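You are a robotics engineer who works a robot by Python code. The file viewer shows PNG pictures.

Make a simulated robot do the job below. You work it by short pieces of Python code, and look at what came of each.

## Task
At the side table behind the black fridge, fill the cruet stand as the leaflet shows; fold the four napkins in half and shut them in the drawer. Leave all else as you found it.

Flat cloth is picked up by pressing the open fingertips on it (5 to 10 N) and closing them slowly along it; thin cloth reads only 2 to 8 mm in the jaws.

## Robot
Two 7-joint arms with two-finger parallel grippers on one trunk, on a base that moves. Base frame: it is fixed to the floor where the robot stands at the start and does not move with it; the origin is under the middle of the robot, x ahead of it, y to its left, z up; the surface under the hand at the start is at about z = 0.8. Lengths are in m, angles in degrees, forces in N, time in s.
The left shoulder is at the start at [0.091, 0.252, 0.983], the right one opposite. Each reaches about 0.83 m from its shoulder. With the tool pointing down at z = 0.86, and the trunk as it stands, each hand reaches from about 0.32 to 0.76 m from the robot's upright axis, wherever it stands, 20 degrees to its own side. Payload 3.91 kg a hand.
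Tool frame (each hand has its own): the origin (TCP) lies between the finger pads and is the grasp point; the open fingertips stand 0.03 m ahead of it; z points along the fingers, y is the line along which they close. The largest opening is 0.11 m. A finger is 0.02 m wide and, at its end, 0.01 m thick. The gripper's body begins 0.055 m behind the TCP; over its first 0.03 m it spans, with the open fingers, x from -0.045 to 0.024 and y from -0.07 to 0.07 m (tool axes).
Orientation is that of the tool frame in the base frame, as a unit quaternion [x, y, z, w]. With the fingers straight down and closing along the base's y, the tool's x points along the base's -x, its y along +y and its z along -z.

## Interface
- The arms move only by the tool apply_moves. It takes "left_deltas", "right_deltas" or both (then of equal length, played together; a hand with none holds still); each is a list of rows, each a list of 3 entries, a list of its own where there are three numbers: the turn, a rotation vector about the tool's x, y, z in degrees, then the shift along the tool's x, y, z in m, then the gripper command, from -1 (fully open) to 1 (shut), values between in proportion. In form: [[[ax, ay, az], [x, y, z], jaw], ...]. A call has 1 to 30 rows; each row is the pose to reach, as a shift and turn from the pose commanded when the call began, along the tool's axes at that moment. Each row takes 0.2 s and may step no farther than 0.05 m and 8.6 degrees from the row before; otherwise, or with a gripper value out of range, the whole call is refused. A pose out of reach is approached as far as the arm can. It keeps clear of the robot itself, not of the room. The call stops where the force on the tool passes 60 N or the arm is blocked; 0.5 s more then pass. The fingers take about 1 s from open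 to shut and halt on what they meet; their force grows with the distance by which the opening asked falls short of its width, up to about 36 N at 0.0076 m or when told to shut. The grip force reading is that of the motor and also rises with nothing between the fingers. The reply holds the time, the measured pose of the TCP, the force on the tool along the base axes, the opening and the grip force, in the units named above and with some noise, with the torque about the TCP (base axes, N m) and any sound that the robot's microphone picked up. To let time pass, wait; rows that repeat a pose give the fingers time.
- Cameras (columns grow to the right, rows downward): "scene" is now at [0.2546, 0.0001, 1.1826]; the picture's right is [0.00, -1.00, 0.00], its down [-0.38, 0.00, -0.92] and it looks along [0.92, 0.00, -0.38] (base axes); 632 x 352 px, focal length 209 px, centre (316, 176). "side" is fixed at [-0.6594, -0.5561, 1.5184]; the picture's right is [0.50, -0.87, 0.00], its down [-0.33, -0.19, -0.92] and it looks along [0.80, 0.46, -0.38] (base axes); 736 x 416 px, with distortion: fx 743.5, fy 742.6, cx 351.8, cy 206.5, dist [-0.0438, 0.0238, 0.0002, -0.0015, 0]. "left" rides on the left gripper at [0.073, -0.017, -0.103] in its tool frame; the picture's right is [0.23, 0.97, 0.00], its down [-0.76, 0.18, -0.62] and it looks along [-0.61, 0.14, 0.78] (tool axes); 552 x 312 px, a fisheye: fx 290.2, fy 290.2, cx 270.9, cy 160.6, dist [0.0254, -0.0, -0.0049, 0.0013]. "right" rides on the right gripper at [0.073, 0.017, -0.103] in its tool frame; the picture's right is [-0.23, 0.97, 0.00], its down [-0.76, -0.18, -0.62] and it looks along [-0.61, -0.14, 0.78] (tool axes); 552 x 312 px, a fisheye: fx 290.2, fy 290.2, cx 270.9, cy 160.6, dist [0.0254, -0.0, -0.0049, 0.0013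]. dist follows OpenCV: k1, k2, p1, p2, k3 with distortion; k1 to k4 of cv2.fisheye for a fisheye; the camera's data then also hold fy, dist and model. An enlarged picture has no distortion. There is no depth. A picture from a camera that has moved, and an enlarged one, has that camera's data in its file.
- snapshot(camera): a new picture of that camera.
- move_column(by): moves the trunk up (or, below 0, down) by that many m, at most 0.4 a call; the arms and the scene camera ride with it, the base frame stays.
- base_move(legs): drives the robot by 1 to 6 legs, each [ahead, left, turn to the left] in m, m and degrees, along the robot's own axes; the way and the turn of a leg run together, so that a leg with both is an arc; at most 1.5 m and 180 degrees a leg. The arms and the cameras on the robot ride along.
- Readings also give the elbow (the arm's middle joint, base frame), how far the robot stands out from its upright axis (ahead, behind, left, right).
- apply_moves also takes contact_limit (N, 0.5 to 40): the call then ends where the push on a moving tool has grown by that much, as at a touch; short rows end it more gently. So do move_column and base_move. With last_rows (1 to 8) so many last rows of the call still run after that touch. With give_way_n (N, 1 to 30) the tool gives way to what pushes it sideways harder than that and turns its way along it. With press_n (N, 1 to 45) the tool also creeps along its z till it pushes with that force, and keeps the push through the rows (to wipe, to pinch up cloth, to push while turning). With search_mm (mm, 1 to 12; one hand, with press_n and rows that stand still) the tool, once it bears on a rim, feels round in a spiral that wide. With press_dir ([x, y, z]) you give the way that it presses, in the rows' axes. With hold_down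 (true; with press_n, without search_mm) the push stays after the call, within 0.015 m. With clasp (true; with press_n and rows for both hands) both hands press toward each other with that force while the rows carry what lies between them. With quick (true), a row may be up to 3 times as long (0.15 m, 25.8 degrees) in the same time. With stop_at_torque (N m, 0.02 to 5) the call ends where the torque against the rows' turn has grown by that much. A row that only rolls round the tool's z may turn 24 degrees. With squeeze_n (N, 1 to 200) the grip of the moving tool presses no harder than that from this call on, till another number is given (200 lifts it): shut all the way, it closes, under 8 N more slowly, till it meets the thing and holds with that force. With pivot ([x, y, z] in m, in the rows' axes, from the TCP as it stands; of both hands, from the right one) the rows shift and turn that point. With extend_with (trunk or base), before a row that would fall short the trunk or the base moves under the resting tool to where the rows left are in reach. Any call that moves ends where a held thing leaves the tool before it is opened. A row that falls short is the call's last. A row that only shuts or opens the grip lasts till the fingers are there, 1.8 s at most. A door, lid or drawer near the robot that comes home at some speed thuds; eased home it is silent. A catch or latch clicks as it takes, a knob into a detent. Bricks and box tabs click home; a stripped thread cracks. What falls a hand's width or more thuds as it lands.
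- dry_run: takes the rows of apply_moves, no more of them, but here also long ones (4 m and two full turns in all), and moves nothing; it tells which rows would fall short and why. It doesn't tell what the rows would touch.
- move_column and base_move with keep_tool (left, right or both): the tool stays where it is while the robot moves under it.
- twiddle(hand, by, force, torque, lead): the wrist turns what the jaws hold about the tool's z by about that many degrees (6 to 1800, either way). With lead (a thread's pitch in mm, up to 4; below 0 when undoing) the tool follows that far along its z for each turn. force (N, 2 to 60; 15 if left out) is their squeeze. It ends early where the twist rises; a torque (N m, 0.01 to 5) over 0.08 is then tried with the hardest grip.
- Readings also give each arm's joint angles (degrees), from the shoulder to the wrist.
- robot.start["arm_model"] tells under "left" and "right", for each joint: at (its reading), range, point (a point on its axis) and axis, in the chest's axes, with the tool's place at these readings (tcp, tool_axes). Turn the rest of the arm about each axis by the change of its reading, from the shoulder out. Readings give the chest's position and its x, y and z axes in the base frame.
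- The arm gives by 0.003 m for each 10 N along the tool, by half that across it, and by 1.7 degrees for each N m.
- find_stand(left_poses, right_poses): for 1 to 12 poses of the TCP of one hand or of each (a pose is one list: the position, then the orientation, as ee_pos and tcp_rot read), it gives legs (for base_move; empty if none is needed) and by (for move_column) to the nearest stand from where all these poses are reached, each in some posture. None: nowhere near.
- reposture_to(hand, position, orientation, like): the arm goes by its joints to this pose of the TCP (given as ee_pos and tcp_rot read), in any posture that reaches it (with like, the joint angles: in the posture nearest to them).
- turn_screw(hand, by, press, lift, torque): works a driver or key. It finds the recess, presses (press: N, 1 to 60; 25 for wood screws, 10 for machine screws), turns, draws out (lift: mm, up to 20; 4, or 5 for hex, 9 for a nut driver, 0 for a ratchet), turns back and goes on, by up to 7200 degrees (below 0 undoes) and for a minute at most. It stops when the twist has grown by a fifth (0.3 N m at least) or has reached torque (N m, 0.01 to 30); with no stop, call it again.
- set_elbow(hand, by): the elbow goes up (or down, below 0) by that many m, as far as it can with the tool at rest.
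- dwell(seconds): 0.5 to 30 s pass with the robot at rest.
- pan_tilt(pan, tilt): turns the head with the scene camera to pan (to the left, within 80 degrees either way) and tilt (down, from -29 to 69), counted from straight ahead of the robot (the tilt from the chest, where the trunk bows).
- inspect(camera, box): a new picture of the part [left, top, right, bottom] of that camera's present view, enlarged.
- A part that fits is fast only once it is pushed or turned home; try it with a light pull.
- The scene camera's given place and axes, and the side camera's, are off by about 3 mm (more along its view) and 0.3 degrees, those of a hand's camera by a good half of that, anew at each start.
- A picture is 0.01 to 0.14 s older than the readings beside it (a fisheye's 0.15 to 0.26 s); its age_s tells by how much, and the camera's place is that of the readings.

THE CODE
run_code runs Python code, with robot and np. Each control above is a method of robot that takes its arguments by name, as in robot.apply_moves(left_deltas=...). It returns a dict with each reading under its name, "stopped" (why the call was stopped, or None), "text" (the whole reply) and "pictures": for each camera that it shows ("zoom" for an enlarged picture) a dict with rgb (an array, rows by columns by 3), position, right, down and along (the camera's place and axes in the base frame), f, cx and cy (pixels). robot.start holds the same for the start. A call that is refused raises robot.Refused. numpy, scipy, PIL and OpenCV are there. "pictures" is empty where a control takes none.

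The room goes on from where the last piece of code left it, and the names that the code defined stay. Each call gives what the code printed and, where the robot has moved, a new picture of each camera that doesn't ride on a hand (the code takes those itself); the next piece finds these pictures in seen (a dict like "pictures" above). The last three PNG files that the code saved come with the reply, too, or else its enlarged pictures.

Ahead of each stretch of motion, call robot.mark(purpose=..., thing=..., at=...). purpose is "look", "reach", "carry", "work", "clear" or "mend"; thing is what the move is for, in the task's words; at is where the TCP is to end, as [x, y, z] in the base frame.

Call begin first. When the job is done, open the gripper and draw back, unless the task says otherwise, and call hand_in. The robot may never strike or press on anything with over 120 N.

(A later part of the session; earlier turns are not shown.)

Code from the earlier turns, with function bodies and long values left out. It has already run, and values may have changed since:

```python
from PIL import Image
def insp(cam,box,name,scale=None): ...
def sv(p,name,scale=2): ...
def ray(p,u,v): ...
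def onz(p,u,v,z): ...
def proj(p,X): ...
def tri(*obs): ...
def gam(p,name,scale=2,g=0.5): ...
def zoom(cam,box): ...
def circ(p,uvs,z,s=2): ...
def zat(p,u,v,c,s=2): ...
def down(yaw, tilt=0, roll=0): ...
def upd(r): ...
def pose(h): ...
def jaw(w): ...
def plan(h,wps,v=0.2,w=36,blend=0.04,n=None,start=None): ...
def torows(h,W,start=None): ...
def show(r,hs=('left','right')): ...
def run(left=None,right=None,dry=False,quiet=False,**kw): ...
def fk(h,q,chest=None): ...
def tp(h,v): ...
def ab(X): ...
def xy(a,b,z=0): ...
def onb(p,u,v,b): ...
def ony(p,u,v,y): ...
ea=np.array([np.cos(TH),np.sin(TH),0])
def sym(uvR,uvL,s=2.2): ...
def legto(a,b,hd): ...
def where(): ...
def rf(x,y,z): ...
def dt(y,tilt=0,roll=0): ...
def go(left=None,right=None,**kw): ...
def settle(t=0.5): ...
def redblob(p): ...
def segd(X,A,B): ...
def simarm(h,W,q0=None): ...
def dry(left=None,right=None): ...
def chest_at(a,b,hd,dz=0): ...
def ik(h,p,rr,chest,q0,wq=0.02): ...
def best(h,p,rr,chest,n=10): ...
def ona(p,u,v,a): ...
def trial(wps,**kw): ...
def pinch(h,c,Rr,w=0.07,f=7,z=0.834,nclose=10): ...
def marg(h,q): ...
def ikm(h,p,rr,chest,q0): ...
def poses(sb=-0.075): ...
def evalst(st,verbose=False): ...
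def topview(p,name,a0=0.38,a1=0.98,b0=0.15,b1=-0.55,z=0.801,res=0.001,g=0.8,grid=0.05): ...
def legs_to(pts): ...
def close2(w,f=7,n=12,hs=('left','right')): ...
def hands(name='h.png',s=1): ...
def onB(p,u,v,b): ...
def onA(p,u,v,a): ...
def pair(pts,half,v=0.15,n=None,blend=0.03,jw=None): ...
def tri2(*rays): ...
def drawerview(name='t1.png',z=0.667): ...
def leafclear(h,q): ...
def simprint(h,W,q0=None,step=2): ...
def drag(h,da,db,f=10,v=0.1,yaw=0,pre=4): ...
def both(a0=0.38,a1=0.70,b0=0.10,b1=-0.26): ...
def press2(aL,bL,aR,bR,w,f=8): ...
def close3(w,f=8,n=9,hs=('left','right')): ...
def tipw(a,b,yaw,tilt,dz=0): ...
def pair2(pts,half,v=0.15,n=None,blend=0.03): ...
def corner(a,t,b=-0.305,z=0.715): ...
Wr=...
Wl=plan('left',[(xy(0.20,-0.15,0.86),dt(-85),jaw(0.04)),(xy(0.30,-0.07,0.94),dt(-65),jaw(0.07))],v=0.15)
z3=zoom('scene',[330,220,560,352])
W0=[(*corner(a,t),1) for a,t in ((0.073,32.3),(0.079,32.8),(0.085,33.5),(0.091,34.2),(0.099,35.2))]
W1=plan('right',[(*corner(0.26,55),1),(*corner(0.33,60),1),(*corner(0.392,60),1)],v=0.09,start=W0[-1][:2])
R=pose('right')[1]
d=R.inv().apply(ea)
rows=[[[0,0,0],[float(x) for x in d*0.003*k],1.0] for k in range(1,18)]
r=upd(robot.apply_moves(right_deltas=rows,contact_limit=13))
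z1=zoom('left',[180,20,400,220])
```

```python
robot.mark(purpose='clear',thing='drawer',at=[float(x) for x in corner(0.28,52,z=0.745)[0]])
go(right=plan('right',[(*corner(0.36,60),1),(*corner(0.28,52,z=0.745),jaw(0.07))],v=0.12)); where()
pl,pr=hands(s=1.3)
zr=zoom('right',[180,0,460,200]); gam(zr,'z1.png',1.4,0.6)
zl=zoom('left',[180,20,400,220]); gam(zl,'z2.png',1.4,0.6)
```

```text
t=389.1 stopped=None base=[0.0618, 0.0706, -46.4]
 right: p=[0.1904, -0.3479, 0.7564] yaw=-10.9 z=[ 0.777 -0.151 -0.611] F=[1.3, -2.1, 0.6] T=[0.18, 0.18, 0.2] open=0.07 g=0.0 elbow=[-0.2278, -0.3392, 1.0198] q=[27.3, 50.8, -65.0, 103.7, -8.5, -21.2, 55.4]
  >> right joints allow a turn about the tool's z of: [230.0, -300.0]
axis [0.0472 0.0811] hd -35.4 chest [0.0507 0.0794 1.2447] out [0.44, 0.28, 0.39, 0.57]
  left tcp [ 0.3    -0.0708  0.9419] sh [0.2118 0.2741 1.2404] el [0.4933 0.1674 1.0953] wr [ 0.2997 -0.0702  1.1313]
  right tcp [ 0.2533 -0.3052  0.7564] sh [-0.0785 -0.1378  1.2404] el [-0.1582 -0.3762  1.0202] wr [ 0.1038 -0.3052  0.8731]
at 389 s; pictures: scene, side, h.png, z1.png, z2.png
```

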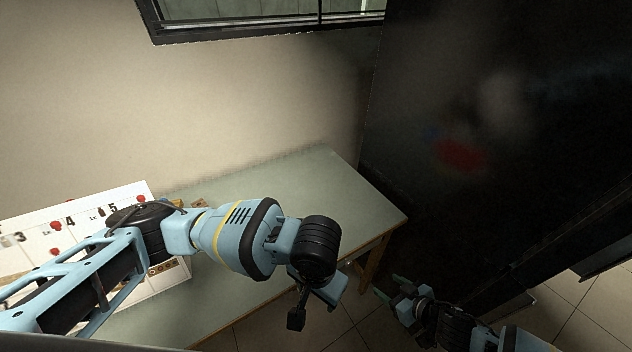

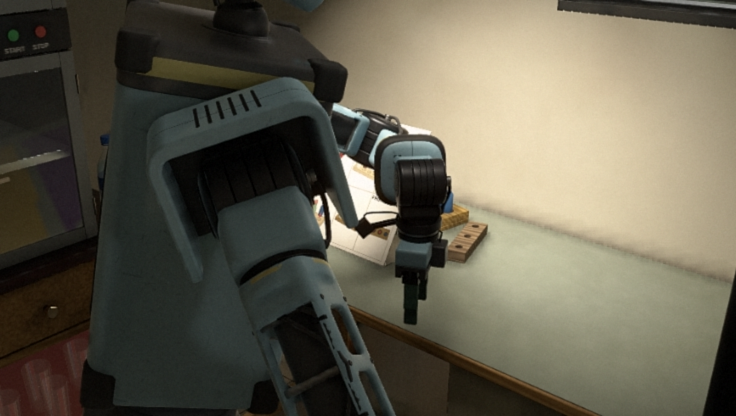

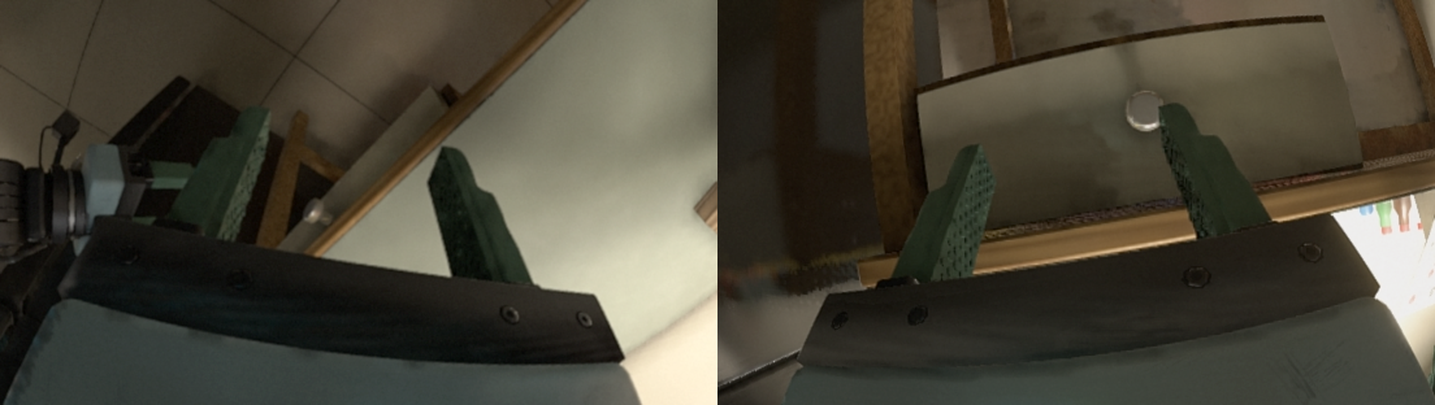

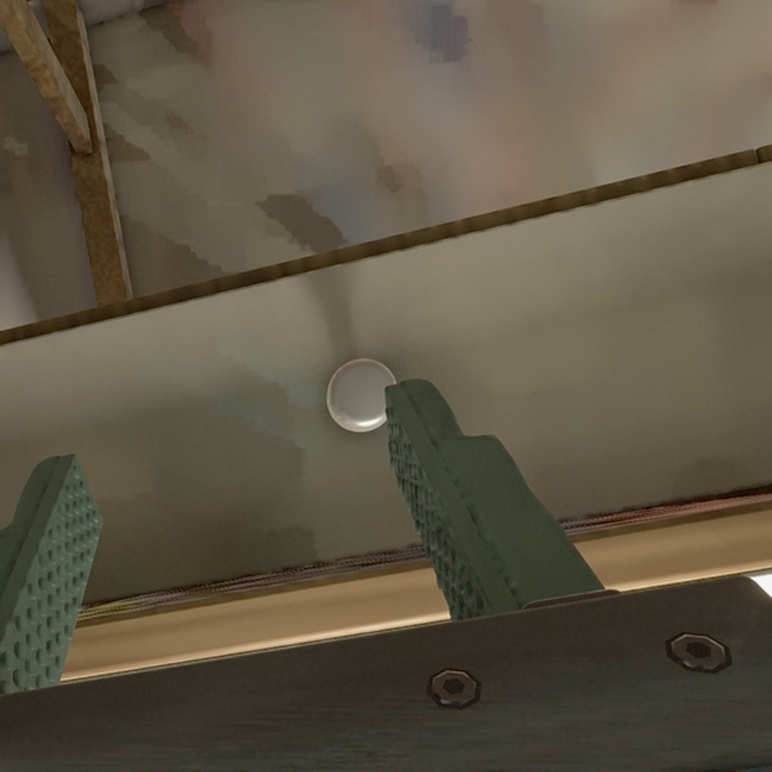

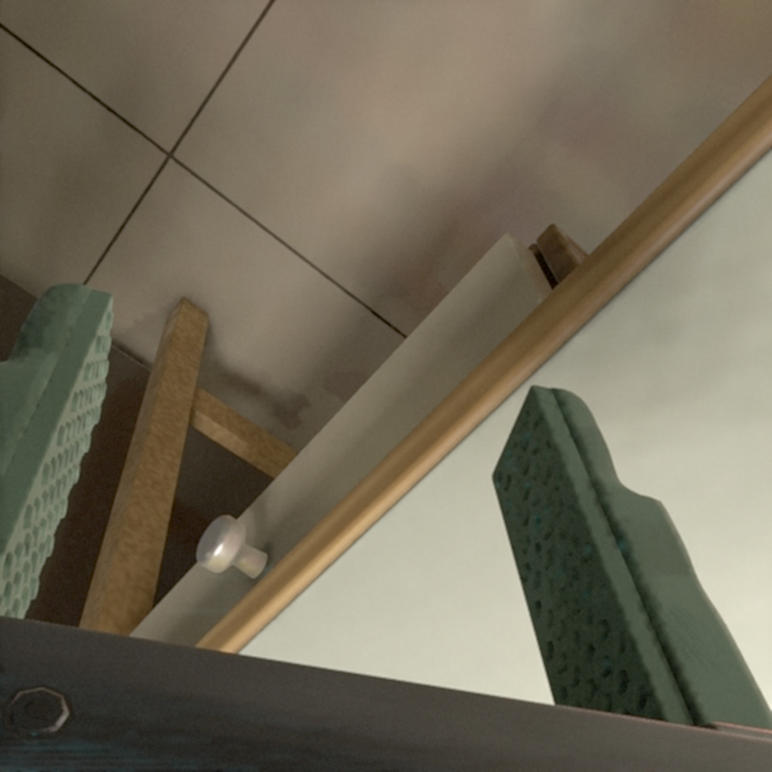

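```python
print('knob',tri2(ray(zr,364/1.4,396/1.4),ray(zl,222/1.4,544/1.4)))
zc=zoom('right',[460,130,552,200]); Image.fromarray(zc['rgb']).rotate(180).resize((820,624)).save('z1.png')
zs=zoom('side',[330,120,520,290]); gam(zs,'z2.png',1.8,0.8)
zh=zoom('scene',[0,160,260,352]); gam(zh,'z3.png',2,0.9)
print('leaflet corner',ab(onz(seen['scene'],191,277,0.80)))
```

```text
knob (array([ 0.3904, -0.2594,  0.7044]), [0.0013, 0.0013])
leaflet corner [0.561  0.2024 0.8   ]
at 389 s; pictures: z1.png, z2.png, z3.png
```

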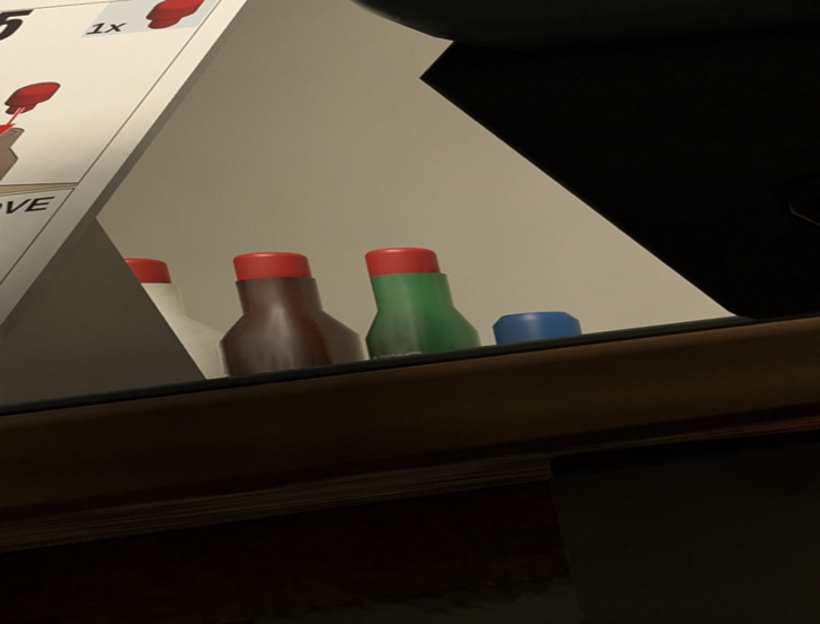

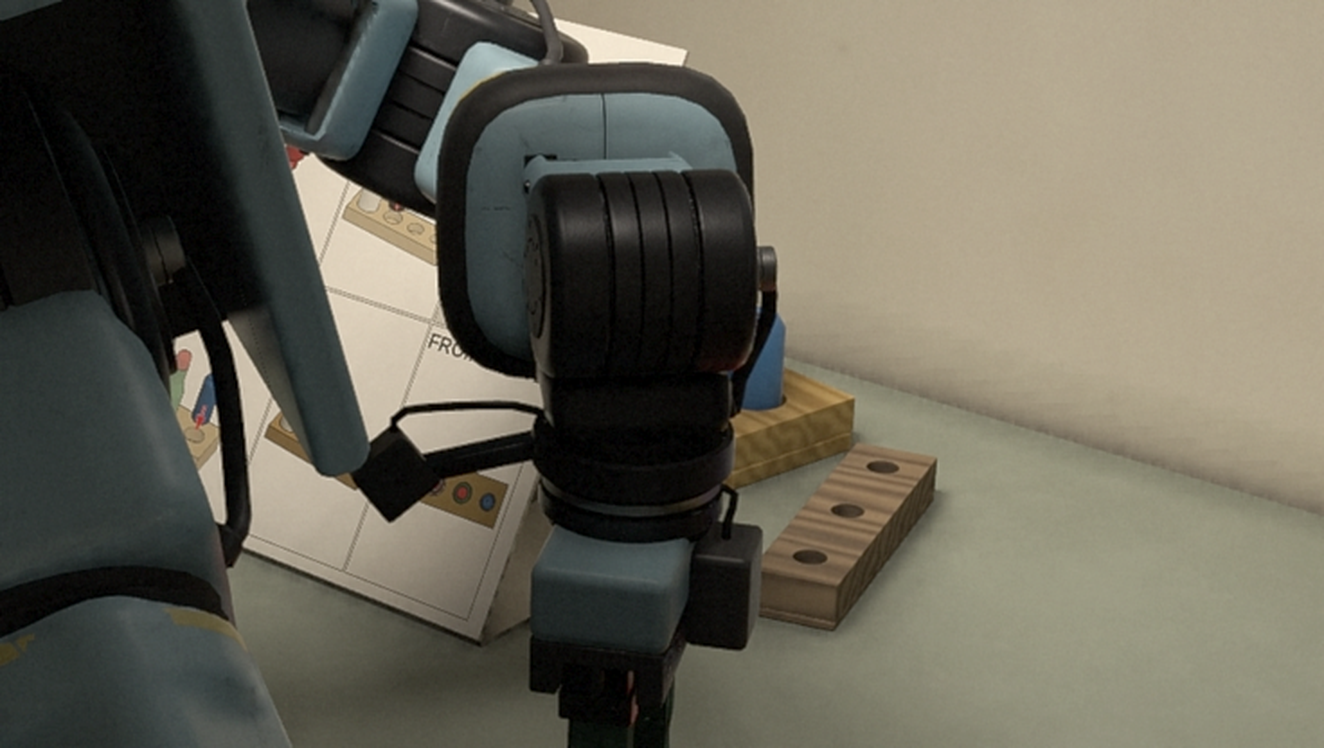

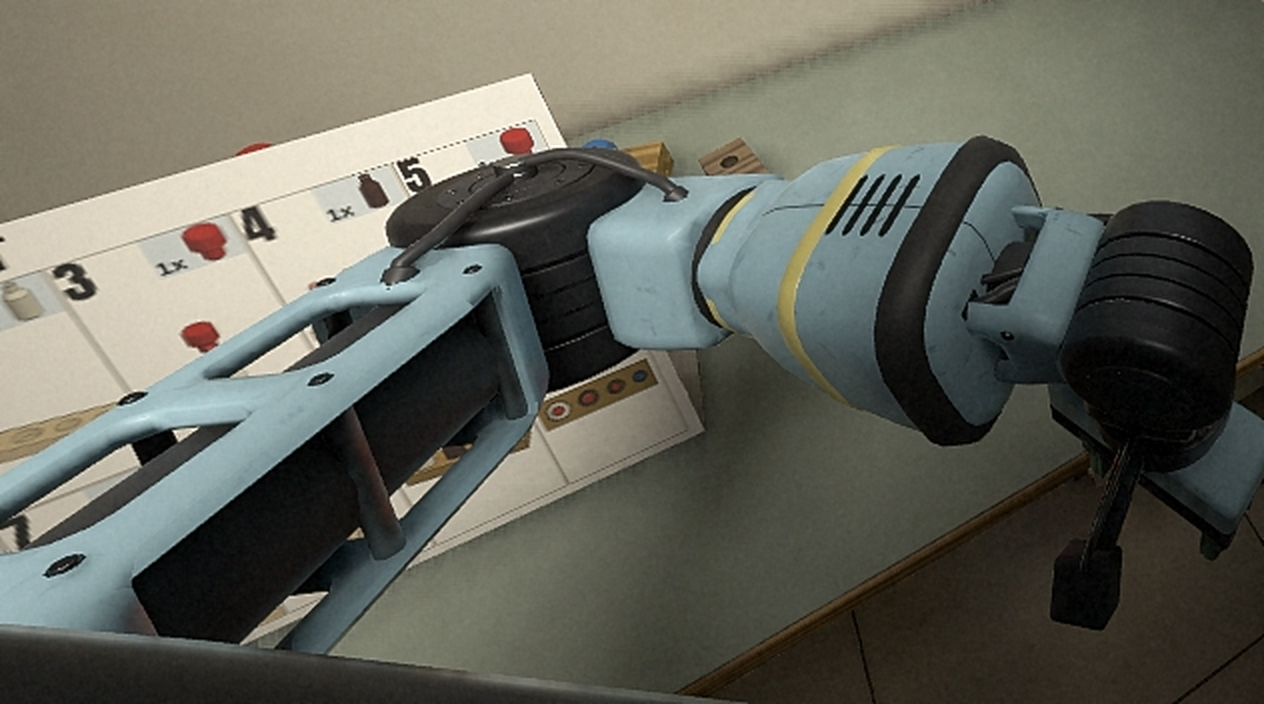

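Request:
hand_in()

```text
Handed in.
```

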